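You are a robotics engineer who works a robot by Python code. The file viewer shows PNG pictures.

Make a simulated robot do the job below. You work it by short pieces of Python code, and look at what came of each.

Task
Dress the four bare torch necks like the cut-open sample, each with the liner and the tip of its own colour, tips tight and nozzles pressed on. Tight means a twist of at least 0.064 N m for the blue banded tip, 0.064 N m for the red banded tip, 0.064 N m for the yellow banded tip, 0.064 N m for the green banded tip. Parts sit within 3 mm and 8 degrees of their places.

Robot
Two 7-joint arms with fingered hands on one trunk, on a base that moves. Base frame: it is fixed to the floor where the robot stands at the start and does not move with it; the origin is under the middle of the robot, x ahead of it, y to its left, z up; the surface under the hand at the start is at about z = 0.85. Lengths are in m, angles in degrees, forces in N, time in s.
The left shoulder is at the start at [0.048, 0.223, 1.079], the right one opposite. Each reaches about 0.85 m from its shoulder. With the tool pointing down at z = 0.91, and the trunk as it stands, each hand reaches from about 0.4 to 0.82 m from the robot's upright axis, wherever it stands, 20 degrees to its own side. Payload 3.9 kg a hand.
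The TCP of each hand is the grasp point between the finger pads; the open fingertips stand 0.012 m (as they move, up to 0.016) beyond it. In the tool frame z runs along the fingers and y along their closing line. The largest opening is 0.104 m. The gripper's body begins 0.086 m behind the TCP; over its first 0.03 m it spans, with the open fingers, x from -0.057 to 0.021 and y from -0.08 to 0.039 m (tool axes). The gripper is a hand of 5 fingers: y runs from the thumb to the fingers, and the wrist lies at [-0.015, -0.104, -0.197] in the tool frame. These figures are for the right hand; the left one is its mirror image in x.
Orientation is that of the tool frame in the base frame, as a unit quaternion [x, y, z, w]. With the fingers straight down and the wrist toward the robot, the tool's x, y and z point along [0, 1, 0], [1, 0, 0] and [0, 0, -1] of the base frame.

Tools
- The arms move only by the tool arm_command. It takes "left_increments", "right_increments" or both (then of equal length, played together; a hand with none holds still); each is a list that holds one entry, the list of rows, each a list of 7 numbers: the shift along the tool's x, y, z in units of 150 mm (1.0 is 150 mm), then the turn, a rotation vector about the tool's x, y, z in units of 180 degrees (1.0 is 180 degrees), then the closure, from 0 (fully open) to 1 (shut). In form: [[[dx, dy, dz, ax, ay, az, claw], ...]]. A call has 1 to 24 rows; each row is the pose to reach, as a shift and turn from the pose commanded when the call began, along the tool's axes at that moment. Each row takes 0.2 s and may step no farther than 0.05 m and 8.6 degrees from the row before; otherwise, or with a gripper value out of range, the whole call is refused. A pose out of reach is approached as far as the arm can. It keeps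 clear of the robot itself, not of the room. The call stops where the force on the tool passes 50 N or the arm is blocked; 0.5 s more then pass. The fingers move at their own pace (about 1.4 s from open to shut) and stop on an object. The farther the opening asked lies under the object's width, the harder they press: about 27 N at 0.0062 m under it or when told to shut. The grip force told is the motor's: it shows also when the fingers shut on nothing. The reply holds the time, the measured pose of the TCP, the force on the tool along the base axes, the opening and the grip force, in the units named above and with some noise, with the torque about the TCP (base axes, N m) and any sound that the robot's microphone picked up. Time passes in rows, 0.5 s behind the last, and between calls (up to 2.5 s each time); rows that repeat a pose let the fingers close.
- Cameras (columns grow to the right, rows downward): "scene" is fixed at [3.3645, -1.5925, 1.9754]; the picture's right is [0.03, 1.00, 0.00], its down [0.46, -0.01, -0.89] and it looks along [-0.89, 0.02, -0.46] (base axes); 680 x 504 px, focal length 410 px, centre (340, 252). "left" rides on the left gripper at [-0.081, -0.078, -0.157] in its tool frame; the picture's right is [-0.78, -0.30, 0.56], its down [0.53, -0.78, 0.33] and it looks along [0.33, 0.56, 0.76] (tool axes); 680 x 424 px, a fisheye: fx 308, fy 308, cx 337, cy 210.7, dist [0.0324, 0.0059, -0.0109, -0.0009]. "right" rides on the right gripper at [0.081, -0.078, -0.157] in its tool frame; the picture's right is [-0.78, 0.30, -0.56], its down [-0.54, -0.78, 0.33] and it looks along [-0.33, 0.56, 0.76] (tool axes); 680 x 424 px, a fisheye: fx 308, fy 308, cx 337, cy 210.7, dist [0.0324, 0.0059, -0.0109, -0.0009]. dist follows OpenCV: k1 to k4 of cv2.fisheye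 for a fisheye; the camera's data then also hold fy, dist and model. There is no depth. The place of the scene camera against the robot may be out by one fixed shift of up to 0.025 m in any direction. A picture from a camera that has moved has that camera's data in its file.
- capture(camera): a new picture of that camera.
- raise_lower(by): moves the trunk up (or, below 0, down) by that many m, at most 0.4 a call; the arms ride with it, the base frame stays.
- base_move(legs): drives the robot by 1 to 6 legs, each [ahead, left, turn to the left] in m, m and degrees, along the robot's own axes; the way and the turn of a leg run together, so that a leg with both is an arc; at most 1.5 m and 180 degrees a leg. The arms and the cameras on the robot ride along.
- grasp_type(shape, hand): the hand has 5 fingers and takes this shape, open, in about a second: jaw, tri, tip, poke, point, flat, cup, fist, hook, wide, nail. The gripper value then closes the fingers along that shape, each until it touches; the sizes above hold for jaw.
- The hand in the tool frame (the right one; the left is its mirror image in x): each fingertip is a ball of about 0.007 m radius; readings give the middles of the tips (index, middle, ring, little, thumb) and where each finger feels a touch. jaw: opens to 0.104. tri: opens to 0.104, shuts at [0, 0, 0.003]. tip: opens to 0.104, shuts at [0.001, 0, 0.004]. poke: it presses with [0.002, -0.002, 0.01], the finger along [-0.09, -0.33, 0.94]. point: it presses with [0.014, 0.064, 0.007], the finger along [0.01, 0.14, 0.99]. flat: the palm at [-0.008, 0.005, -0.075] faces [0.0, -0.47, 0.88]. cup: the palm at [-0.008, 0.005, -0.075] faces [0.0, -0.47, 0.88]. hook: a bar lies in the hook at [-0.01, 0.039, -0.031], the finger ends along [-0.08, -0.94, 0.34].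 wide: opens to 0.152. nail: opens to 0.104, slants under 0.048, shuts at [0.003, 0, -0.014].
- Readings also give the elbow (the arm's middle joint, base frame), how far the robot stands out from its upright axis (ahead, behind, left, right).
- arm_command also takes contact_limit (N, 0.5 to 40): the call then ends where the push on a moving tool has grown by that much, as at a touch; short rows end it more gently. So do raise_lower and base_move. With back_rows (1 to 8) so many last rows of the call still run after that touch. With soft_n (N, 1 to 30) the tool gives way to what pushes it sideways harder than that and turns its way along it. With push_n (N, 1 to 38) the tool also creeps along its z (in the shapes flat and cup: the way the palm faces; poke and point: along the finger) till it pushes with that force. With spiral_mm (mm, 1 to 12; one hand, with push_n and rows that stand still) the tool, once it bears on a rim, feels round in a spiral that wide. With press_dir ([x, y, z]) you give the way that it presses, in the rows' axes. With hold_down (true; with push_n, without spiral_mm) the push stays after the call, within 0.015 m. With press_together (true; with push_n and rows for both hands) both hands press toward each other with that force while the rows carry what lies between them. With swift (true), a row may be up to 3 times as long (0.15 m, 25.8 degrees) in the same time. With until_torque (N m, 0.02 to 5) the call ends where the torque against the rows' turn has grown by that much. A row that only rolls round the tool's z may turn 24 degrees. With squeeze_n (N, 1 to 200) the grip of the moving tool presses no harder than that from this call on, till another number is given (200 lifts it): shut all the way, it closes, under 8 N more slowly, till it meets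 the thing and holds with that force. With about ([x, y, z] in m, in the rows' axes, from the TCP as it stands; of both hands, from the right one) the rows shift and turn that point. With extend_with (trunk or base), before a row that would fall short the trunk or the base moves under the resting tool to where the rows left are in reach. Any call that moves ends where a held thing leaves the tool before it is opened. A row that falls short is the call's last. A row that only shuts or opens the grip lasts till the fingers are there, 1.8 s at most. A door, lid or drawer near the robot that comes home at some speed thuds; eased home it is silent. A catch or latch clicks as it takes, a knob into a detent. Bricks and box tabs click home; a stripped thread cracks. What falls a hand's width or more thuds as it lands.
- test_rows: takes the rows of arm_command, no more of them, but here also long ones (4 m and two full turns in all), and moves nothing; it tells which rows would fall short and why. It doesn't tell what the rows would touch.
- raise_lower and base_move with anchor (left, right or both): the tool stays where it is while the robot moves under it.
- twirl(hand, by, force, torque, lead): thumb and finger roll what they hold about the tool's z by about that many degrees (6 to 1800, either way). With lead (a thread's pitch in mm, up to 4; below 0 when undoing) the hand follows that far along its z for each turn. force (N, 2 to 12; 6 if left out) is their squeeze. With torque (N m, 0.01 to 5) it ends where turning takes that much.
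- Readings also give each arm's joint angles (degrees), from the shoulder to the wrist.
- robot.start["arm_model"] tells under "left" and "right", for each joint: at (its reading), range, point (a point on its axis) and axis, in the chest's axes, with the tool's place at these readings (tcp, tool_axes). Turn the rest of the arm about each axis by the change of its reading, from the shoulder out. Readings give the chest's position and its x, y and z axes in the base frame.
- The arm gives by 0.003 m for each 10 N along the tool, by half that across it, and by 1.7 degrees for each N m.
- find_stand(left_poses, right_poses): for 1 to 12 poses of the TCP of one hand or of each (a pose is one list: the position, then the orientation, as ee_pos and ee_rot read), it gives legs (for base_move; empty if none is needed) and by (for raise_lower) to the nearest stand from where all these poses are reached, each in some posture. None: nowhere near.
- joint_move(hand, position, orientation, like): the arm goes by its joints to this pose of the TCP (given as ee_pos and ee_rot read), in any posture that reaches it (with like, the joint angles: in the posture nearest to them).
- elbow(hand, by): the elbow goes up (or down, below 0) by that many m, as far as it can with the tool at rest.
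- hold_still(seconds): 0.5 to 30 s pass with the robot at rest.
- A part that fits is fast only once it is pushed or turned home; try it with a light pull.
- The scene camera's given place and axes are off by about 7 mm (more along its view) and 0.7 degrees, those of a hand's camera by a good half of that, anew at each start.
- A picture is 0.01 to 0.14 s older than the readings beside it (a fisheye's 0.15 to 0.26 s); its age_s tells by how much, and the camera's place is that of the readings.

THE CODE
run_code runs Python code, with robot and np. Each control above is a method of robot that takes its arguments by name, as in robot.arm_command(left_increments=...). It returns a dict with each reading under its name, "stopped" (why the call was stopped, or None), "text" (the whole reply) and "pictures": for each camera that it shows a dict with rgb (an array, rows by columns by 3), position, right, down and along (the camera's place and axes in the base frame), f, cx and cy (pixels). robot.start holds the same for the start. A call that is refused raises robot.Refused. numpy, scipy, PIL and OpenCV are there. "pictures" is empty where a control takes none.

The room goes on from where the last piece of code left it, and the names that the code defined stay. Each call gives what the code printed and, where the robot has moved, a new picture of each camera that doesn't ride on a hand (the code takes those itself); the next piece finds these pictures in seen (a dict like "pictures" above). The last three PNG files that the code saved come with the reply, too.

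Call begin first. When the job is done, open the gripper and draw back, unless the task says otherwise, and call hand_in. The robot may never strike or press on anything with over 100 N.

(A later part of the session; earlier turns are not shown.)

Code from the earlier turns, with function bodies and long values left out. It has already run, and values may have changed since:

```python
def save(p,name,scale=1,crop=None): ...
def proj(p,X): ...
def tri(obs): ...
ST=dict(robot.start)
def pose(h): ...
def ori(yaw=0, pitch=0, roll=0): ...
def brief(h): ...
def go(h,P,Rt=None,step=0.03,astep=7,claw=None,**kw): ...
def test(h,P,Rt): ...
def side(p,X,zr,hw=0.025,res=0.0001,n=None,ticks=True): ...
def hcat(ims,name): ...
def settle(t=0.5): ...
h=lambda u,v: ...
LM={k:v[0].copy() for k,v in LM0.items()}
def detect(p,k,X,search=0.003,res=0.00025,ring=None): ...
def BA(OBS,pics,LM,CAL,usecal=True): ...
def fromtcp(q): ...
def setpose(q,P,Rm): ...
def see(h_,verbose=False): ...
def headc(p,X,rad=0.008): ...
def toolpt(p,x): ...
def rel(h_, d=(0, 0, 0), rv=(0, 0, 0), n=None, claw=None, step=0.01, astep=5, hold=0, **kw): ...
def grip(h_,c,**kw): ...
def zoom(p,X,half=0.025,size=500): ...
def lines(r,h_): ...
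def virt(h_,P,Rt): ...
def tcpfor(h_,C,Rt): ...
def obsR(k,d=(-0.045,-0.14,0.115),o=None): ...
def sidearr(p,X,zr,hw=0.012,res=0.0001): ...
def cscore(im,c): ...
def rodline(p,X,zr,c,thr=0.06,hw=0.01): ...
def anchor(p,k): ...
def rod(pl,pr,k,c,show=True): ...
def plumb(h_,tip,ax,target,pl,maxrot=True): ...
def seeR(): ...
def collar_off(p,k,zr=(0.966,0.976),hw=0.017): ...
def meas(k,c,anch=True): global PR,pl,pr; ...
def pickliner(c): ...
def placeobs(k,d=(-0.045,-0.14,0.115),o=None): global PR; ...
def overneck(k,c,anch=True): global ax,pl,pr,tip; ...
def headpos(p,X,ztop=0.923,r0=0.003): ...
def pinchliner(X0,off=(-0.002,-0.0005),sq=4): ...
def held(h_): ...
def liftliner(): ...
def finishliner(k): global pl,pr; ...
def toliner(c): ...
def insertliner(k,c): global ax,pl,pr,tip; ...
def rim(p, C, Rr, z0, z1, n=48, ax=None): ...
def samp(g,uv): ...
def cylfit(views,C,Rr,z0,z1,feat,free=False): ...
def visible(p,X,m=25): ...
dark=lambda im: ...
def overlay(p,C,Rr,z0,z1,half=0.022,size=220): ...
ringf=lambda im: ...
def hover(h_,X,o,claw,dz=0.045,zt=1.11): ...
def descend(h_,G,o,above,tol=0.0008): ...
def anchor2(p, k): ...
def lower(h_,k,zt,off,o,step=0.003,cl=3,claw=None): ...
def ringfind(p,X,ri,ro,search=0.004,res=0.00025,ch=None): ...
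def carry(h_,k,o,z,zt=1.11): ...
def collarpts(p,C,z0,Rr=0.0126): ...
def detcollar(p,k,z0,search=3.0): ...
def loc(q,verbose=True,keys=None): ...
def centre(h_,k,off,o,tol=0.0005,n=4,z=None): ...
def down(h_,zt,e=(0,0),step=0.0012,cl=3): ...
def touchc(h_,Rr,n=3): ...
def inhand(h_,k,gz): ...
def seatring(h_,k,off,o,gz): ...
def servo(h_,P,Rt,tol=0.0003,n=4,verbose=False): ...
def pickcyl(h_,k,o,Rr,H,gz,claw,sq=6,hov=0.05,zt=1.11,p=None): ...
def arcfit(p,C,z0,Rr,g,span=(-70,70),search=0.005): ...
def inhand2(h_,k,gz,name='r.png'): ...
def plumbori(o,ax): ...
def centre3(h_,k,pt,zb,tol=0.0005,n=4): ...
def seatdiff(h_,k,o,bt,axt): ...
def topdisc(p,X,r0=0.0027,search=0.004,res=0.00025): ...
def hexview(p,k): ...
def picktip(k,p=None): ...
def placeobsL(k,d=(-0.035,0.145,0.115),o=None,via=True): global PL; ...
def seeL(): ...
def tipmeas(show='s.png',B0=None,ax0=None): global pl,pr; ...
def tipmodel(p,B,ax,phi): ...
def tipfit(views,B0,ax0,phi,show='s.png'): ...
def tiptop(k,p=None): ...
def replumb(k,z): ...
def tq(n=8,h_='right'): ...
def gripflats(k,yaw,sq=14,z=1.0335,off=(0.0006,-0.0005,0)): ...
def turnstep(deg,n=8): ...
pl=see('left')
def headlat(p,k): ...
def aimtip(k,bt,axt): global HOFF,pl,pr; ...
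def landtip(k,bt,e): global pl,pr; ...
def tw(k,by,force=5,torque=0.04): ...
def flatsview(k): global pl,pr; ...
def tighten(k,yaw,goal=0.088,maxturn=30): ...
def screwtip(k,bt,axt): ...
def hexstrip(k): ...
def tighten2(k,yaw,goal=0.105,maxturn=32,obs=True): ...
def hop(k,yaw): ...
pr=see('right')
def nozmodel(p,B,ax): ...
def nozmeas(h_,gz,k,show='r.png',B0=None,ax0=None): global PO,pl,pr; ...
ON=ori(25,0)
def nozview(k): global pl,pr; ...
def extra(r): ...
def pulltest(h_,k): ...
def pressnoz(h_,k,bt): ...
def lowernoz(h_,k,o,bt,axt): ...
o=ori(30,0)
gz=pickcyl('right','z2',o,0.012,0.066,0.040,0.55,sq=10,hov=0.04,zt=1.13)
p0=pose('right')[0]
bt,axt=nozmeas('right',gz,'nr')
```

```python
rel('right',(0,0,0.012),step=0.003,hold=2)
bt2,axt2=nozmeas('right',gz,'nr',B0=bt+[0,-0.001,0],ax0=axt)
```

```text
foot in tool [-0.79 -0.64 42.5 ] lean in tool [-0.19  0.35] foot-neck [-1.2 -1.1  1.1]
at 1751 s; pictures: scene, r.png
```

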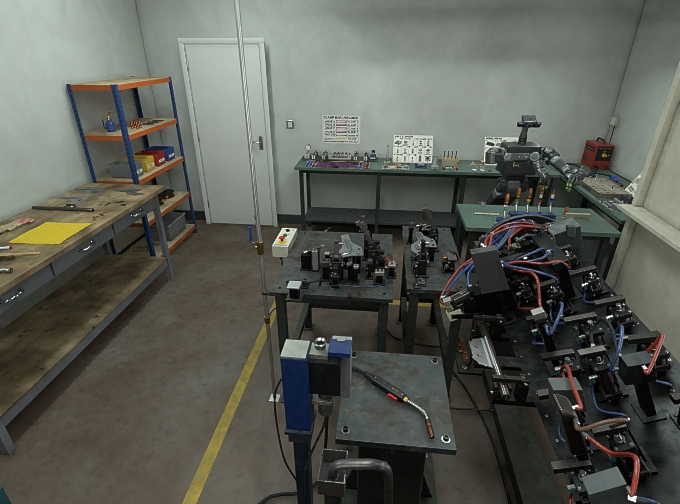

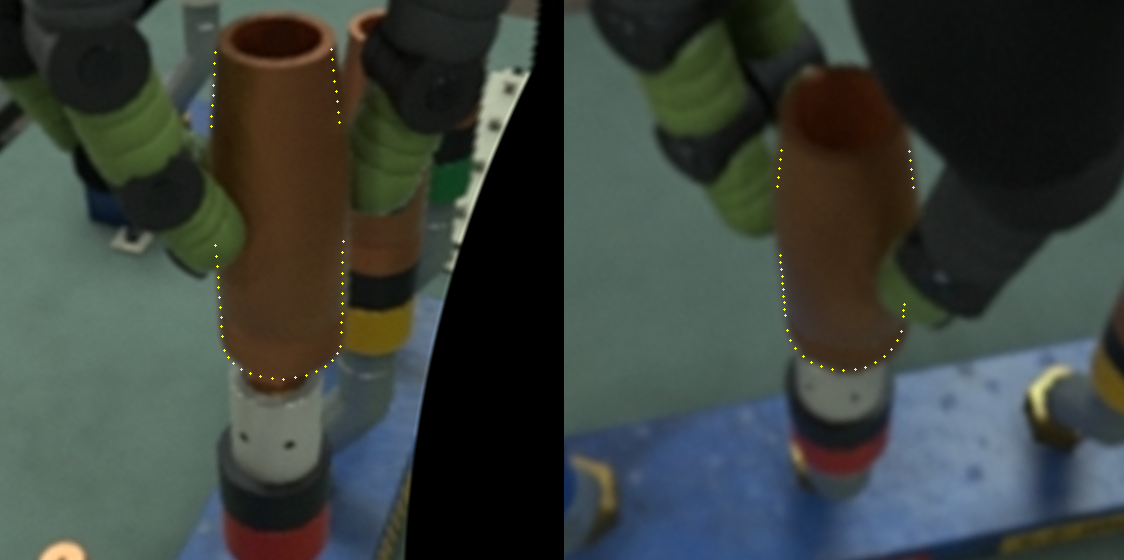

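```python
def centrenoz(h_,k,o,bt,axt,gz,zf=1.023,n=4):
    o2=plumbori(o,axt);p=see(h_);G=np.r_[LM[k][:2],zf]-o2.apply(bt)
    rel(h_,G-p['T'][0],np.degrees((o2*p['T'][1].inv()).as_rotvec()),hold=2,step=0.003,astep=2)
    for i in range(n+1):
        b,a=nozmeas(h_,gz,k,B0=bt,ax0=axt);e=LM[k]-toolpt(PO,b);e[2]=0
        if np.linalg.norm(e)<0.0006 or i==n: return b,e
        rel(h_,e*0.65,hold=2)
def slideon(h_,k,bt,e):
    r=down(h_,1.006+bt[2],e[:2]*0.4,step=0.001,cl=4)
    hcat(nozview(k),'l.png');zb=toolpt(pr if h_=='right' else pl,bt)[2];print('foot at',zb)
    if zb>1.012: raise Exception('on rim')
    settle()
b,e=centrenoz('right','nr',ON,bt2,axt2,gz);bt=np.r_[b[:2],0.041]
slideon('right','nr',bt,e);pressnoz('right','nr',bt)
```

```text
foot in tool [-1.16 -0.65 42.84] lean in tool [-0.05  0.07] foot-neck [ 0.9 -1.1 -1.4]
foot in tool [-1.09 -1.11 41.88] lean in tool [0.41 0.36] foot-neck [-1.2  0.2 -2.2]
foot in tool [-1.09 -0.9  42.27] lean in tool [0.09 0.02] foot-neck [ 0.2 -0.9 -1. ]
foot in tool [-0.88 -0.91 42.05] lean in tool [-0.03 -0.02] foot-neck [ 0.1  0.7 -1.5]
foot in tool [-1.05 -0.9  42.29] lean in tool [ 0.29 -0.02] foot-neck [-0.2 -0.5 -1.9]
  down z 1.0471 F [-0.02, 0.19, 1.75] [0.6, -0.4, 1.9] None
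foot at 1.006841059594962
[ 0.5847 -0.0556  1.0462] [-0.82, -0.23, 3.86] []
[ 0.5838 -0.0565  1.0423] [-0.25, -0.39, 3.23] []
[ 0.5848 -0.0561  1.0405] [0.31, -0.62, 3.79] []
[ 0.5854 -0.0572  1.0407] [-0.17, -1.16, 7.21] []
[ 0.5841 -0.0552  1.0384] [-0.57, -1.66, 9.56] []
[ 0.5844 -0.0557  1.0379] [0.33, -1.81, 11.02] []
[ 0.585  -0.0572  1.0371] [-0.06, -1.59, 15.26] []
[ 0.5846 -0.0571  1.0316] [0.39, -0.74, 11.13] ['heard: snap']
[ 0.5847 -0.0574  1.0311] [-1.47, -0.78, 14.39] []
[ 0.5853 -0.0566  1.0306] [0.68, -0.57, 17.57] []
foot at 0.9895393731354741 snap True
pull [0.07, 0.44, -4.17] [ 0.5854 -0.0557  1.032 ] []
at 1789 s; pictures: scene, r.png, l.png, s.png
```

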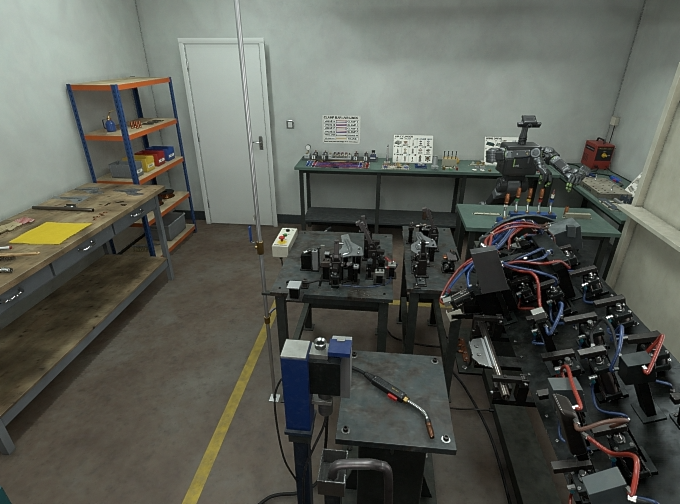

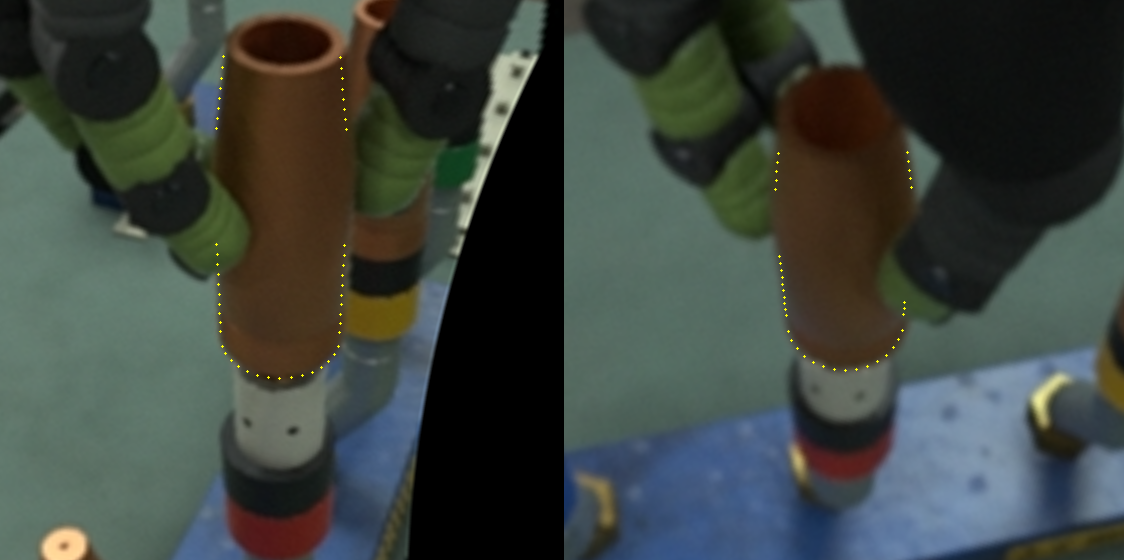

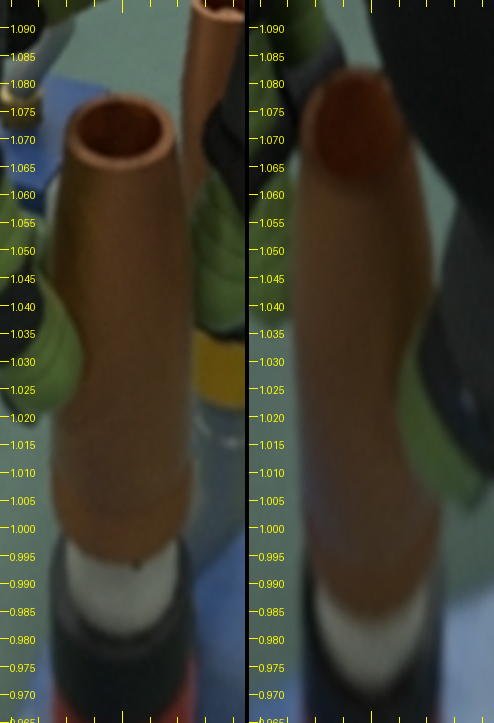

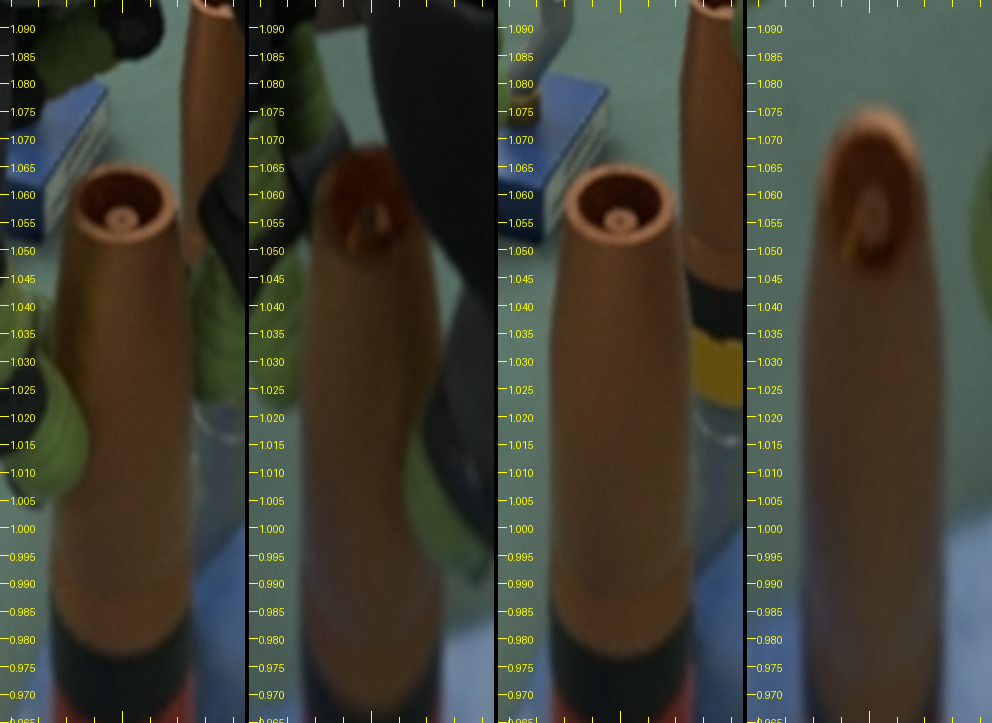

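```python
rel('right',(0,0,0.05),hold=1);go('right',(0.60,-0.22,1.16),ON);grip('right',0.85)
go('left',pose('left')[0]+[0,0.06,0.03]);go('left',(0.58,0.19,1.13),ori(-55,0))
gz=pickcyl('left','z1',ori(-55,0),0.012,0.066,0.0415,0.57,sq=10,hov=0.04,zt=1.13)
p0=pose('left')[0];go('left',[p0[0],p0[1],1.13],step=0.02)
OL=ori(-35,0)
p=carry('left','nb',OL,1.072+gz,zt=1.13)
placeobs('nb',(-0.05,-0.15,0.155),ori(45,40))
bt,axt=nozmeas('left',gz,'nb')
```

```text
left t 1800.4 p [0.5714 0.1661 0.9536] F [1.0, 0.0, 0.5] T [-0.01, -0.01, 0.04] w 0.0437 g 0.0 stop None
 loc left ['s1', 's2', 'cb', 'cr'] corr [ 0.1  0.   0.3 -0.3 -0.3  0.3] res [0.4 0.5 0.5 0.6]
found [0.5692 0.1658] moved mm [ 0.1 -0.1] 47.07875
 servo 1 [-0.75 -0.75 -1.77] [-0.4   0.13 -0.  ]
 servo 2 [-0.88  0.43 -0.  ] [0.1  0.01 0.03]
w 0.0192 6.9 [[-0.0063, 0.01, 0.0041], [0.0071, 0.0099, 0.0039], None, None, [-0.0001, -0.0136, 0.0032]] [-0.03, -0.27, 0.16]
 servo 2 [ 0.47 -0.12  0.02] [ 0.1  -0.01 -0.17]
every row is in reach
right t 1822.8 p [ 0.7189 -0.0642  1.1101] F [-0.1, -0.8, 0.5] T [0.02, -0.01, 0.01] w 0.0143 g 0.1 stop None
elbow [0.3184, -0.3562, 1.1268]
 loc right ['cb'] corr [-0.5 -0.3 -0.3 -0.4  0.5  0.2] res [0.2]
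foot in tool [ 0.31 -0.68 40.62] lean in tool [-0.2 -0. ] foot-neck [-0.1  2.1 47.6]
at 1823 s; pictures: scene, l.png, r.png
```

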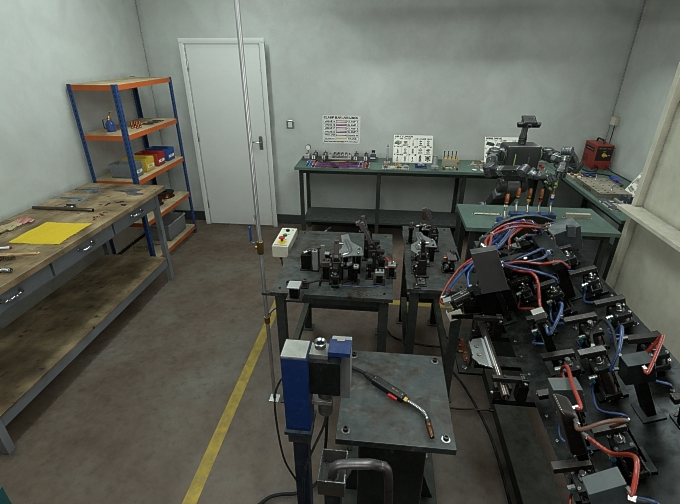

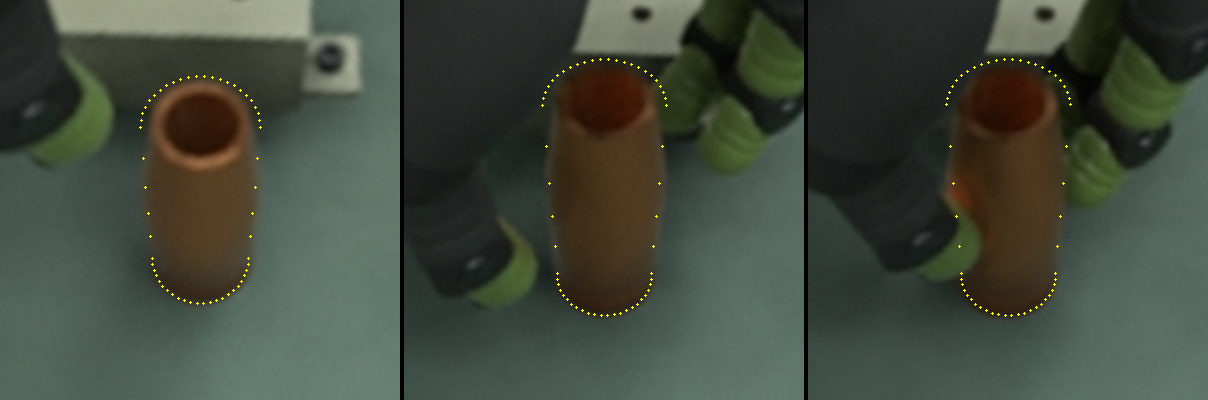

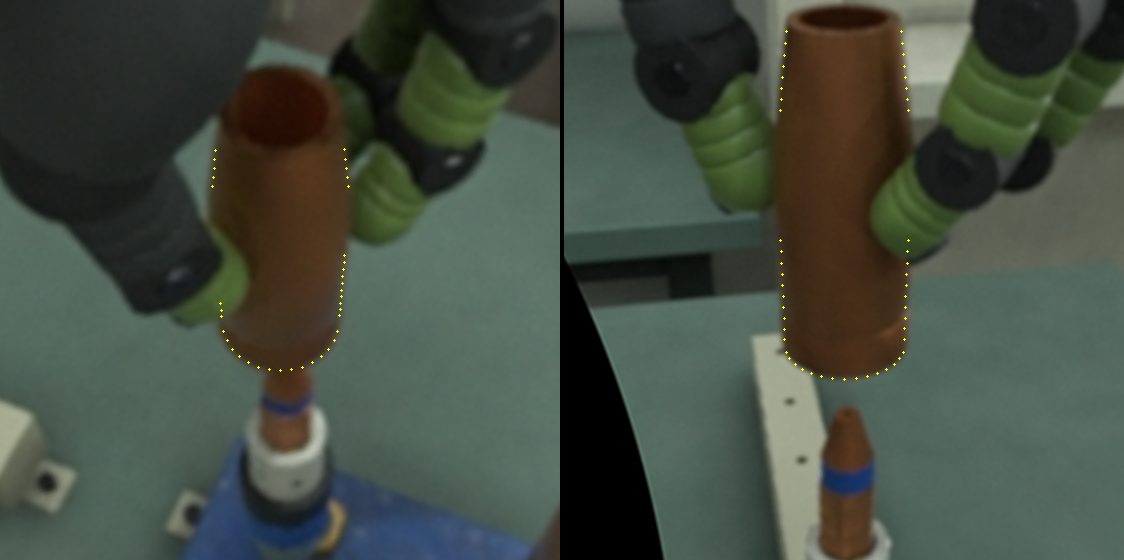

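```python
centre3('left','nb',bt,1.062,0.001,3)
r=down('left',1.025+bt[2],step=0.003)
if r['stopped']: raise Exception('stop')
b,e=centrenoz('left','nb',OL,bt,axt,gz);bt=np.r_[b[:2],gz]
slideon('left','nb',bt,e);pressnoz('left','nb',bt)
```

```text
centre [ 0.11 -1.97 -9.96]
  centre [ 0.5   1.13 -0.76]
  centre [-0.02  0.86  0.01]
  down z 1.0655 F [-0.48, -0.03, -1.09] [-0.2, -0.9, -0.4] None
foot in tool [ 0.44 -0.5  40.73] lean in tool [-0.97 -0.01] foot-neck [-0.   0.1 -1.6]
  down z 1.0487 F [-0.18, 0.04, 0.59] [0.0, 0.6, 0.7] None
foot at 1.0074225953571385
[0.596  0.0216 1.0466] [-0.65, 0.56, 3.56] []
[0.5963 0.0201 1.0448] [-0.69, -0.08, 2.87] []
[0.595  0.0213 1.0416] [-0.2, -0.54, 3.25] []
[0.5961 0.0206 1.0395] [-0.7, -0.76, 6.8] []
[0.5947 0.0203 1.0407] [-0.99, -0.39, 8.1] []
[0.5968 0.0196 1.0387] [-2.53, -0.39, 10.63] []
[0.595  0.0196 1.0374] [0.1, -0.61, 14.33] []
[0.5967 0.0189 1.0322] [-1.11, -0.78, 10.91] ['heard: snap']
[0.5951 0.0187 1.0308] [-0.61, 0.36, 13.15] []
[0.5952 0.0192 1.0305] [-0.21, -0.43, 15.11] []
[0.5952 0.0202 1.0273] [0.89, -0.41, 16.75] []
foot at 0.9868306903777496 snap True
pull [0.01, -2.21, -3.84] [0.5946 0.0192 1.0293] []
at 1866 s; pictures: scene, r.png, l.png, s.png
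```

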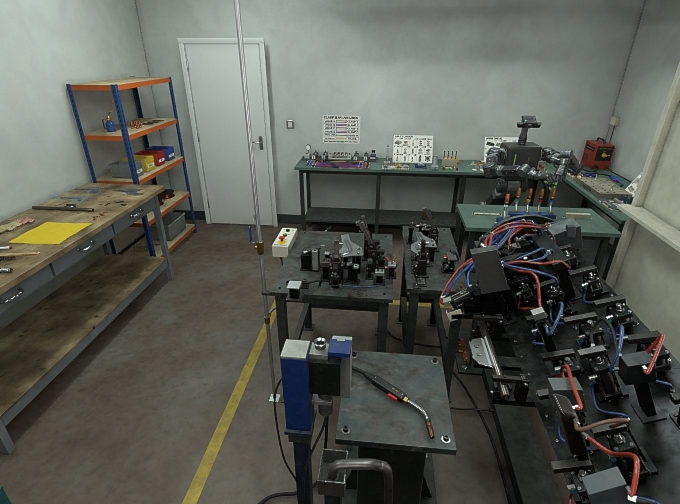

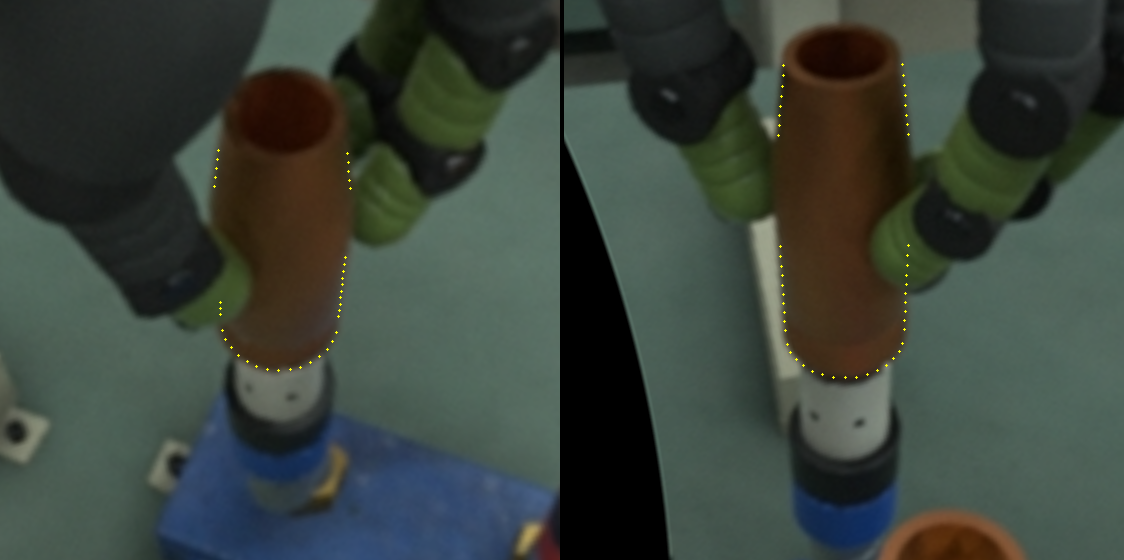

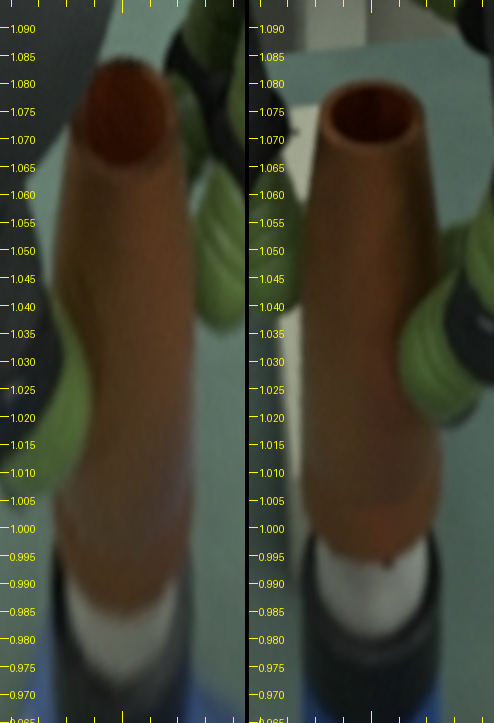

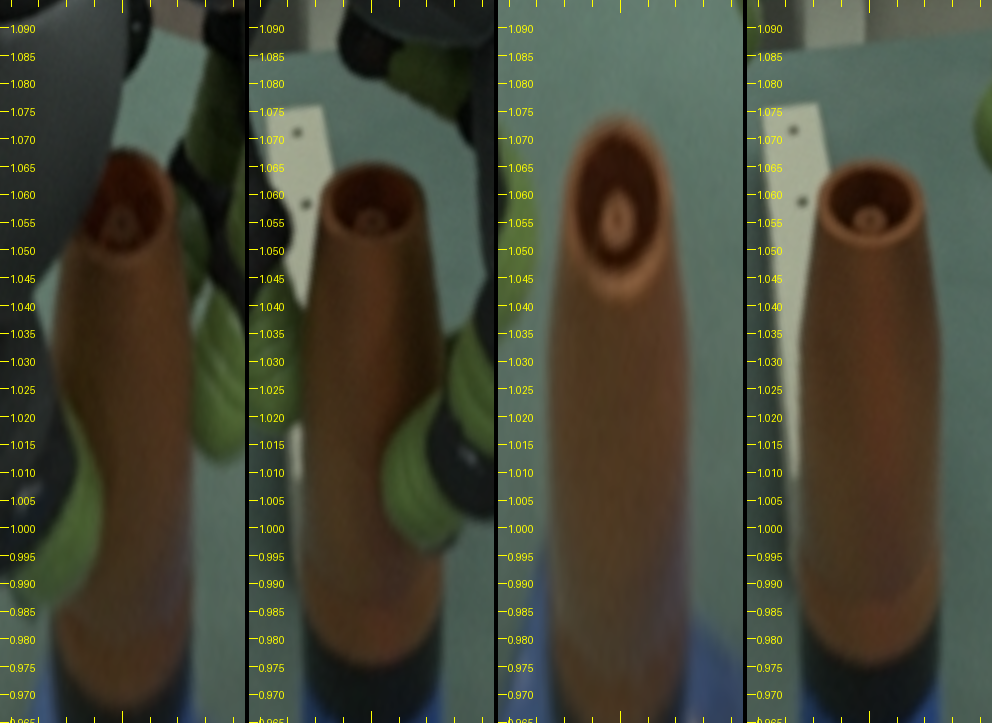

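```python
rel('left',(0,0,0.07),hold=1);go('left',(0.50,0.22,1.17),ori(-30,5))
rel('right',(0,0,0.07),hold=1);go('right',(0.47,-0.30,1.17),ori(20,10))
grip('left',0.0,squeeze_n=200);grip('right',0.0,squeeze_n=200);r=settle(2.0);print(extra(r));brief('left');brief('right')
pl=see('left',True);pr=see('right',True)
for k in('nb','nr','ny','ng'):
    X=np.r_[LM[k][:2],1.0585];ob=[(p,proj(p,ringfind(p,X,0.0068,0.009,ch=0)[0])) for p in(pl,pr)];Y,e=tri(ob);print(k,'nozzle top',Y,'off mm',np.round((Y-X)*1000,1))
hcat([side(pr,LM[k],(0.95,1.08),res=0.0002,hw=0.022) for k in('nb','nr','ny','ng','sample')],'s.png')
save(pl,'l.png',1.6);save(pr,'r.png',1.6)
```

```text
[]
left t 1890.0 p [0.5025 0.2201 1.1709] F [0.0, 0.1, 0.0] T [-0.01, 0.01, -0.01] w 0.0979 g 0.1 stop None
right t 1890.0 p [ 0.4706 -0.3016  1.1713] F [0.6, -1.1, -0.4] T [-0.04, -0.02, -0.03] w 0.0958 g 0.0 stop None
 loc left ['s1', 's2'] corr [-0.1  0.2 -0.1  0.4  0.3  0.2] res [0.3 0.3]
 loc right ['s3', 's4', 's5', 's6', 'cg'] corr [-0.2  0.4  0.1  0.3  0.1  0.4] res [0.1 0.  0.2 0.8 0.4]
nb nozzle top [0.5961 0.0216 1.0589] off mm [0.2 0.2 0.4]
nr nozzle top [ 0.5848 -0.0577  1.0591] off mm [-0.1  0.1  0.6]
ny nozzle top [ 0.5736 -0.1371  1.0591] off mm [-0.3 -0.2  0.6]
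ng nozzle top [ 0.5634 -0.2162  1.06  ] off mm [0.7 0.1 1.5]
at 1890 s; pictures: scene, s.png, l.png, r.png
```

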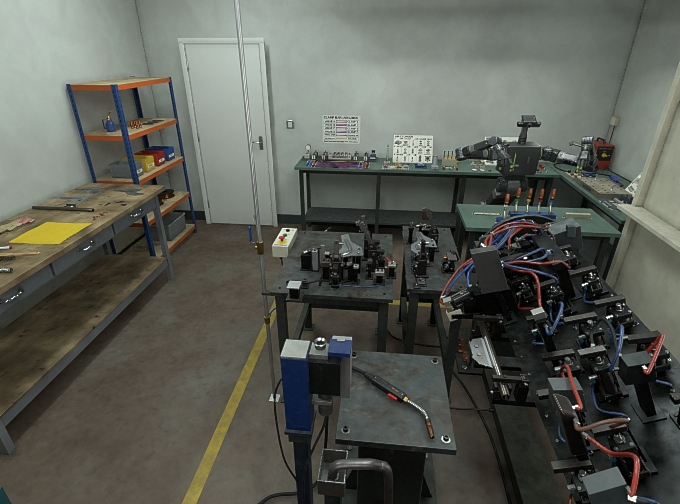

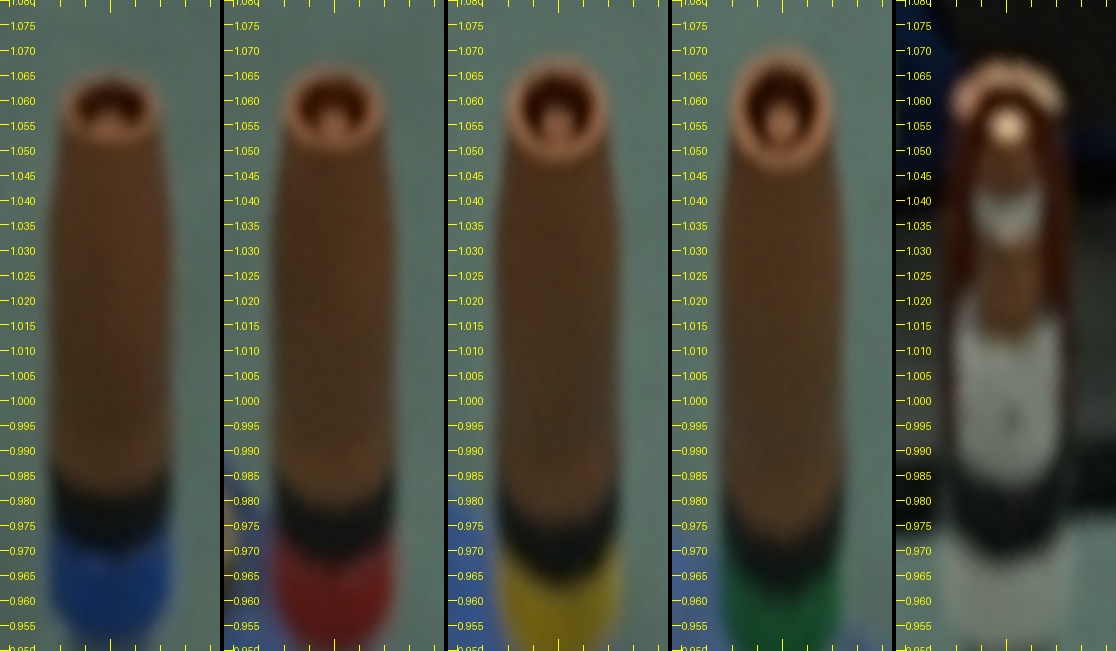

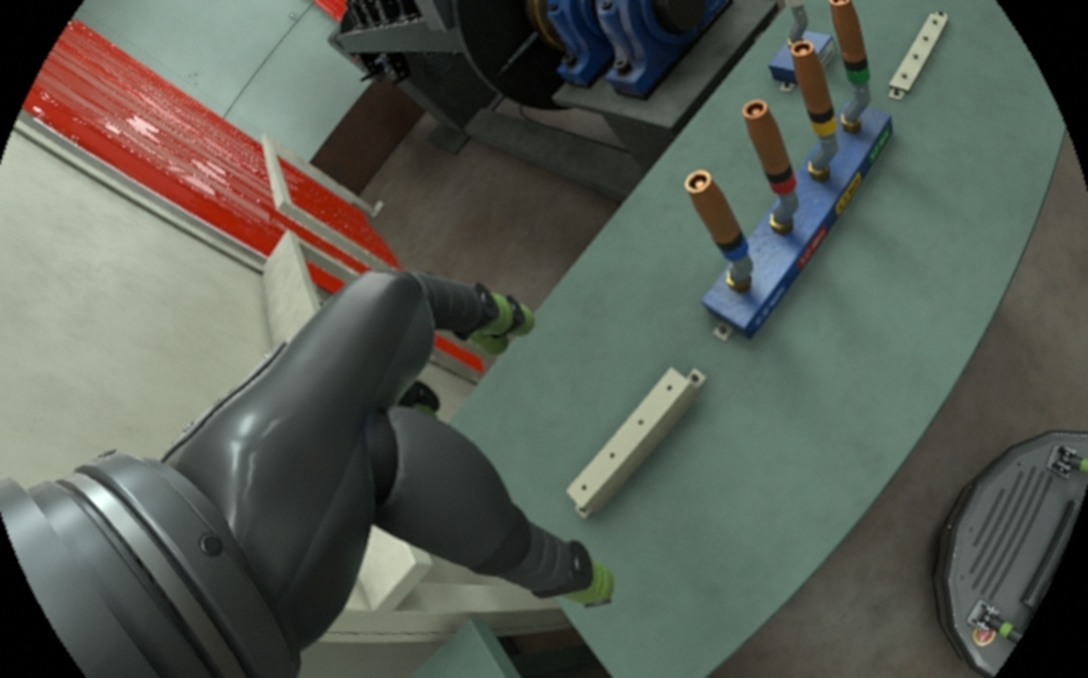

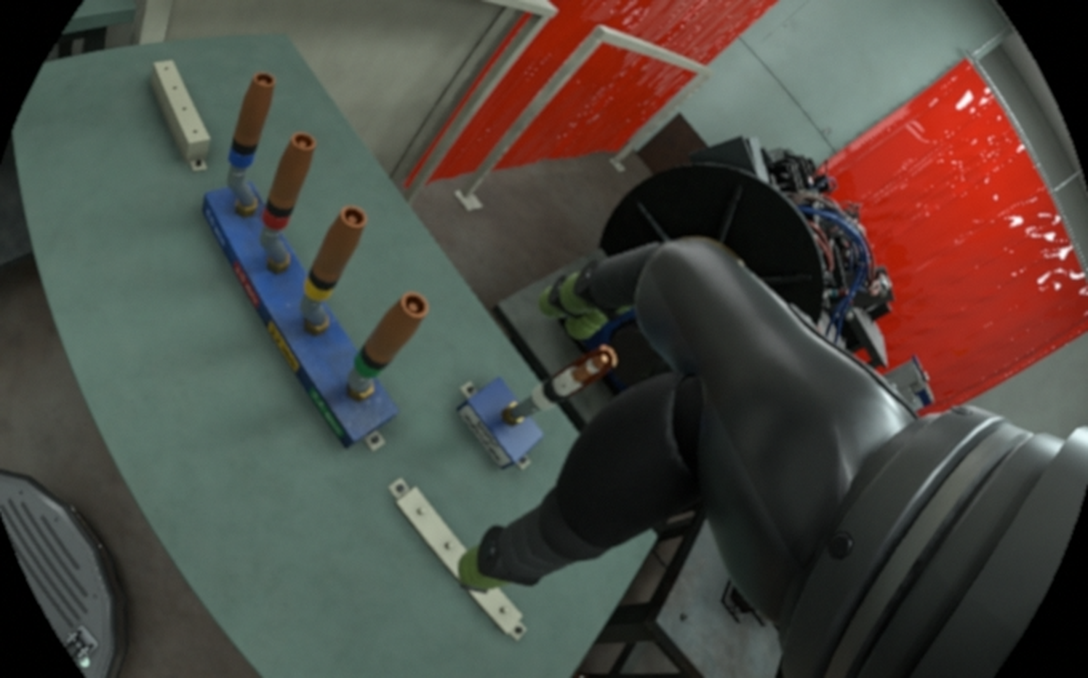

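Request:
hand_in()

```text
Handed in.
```

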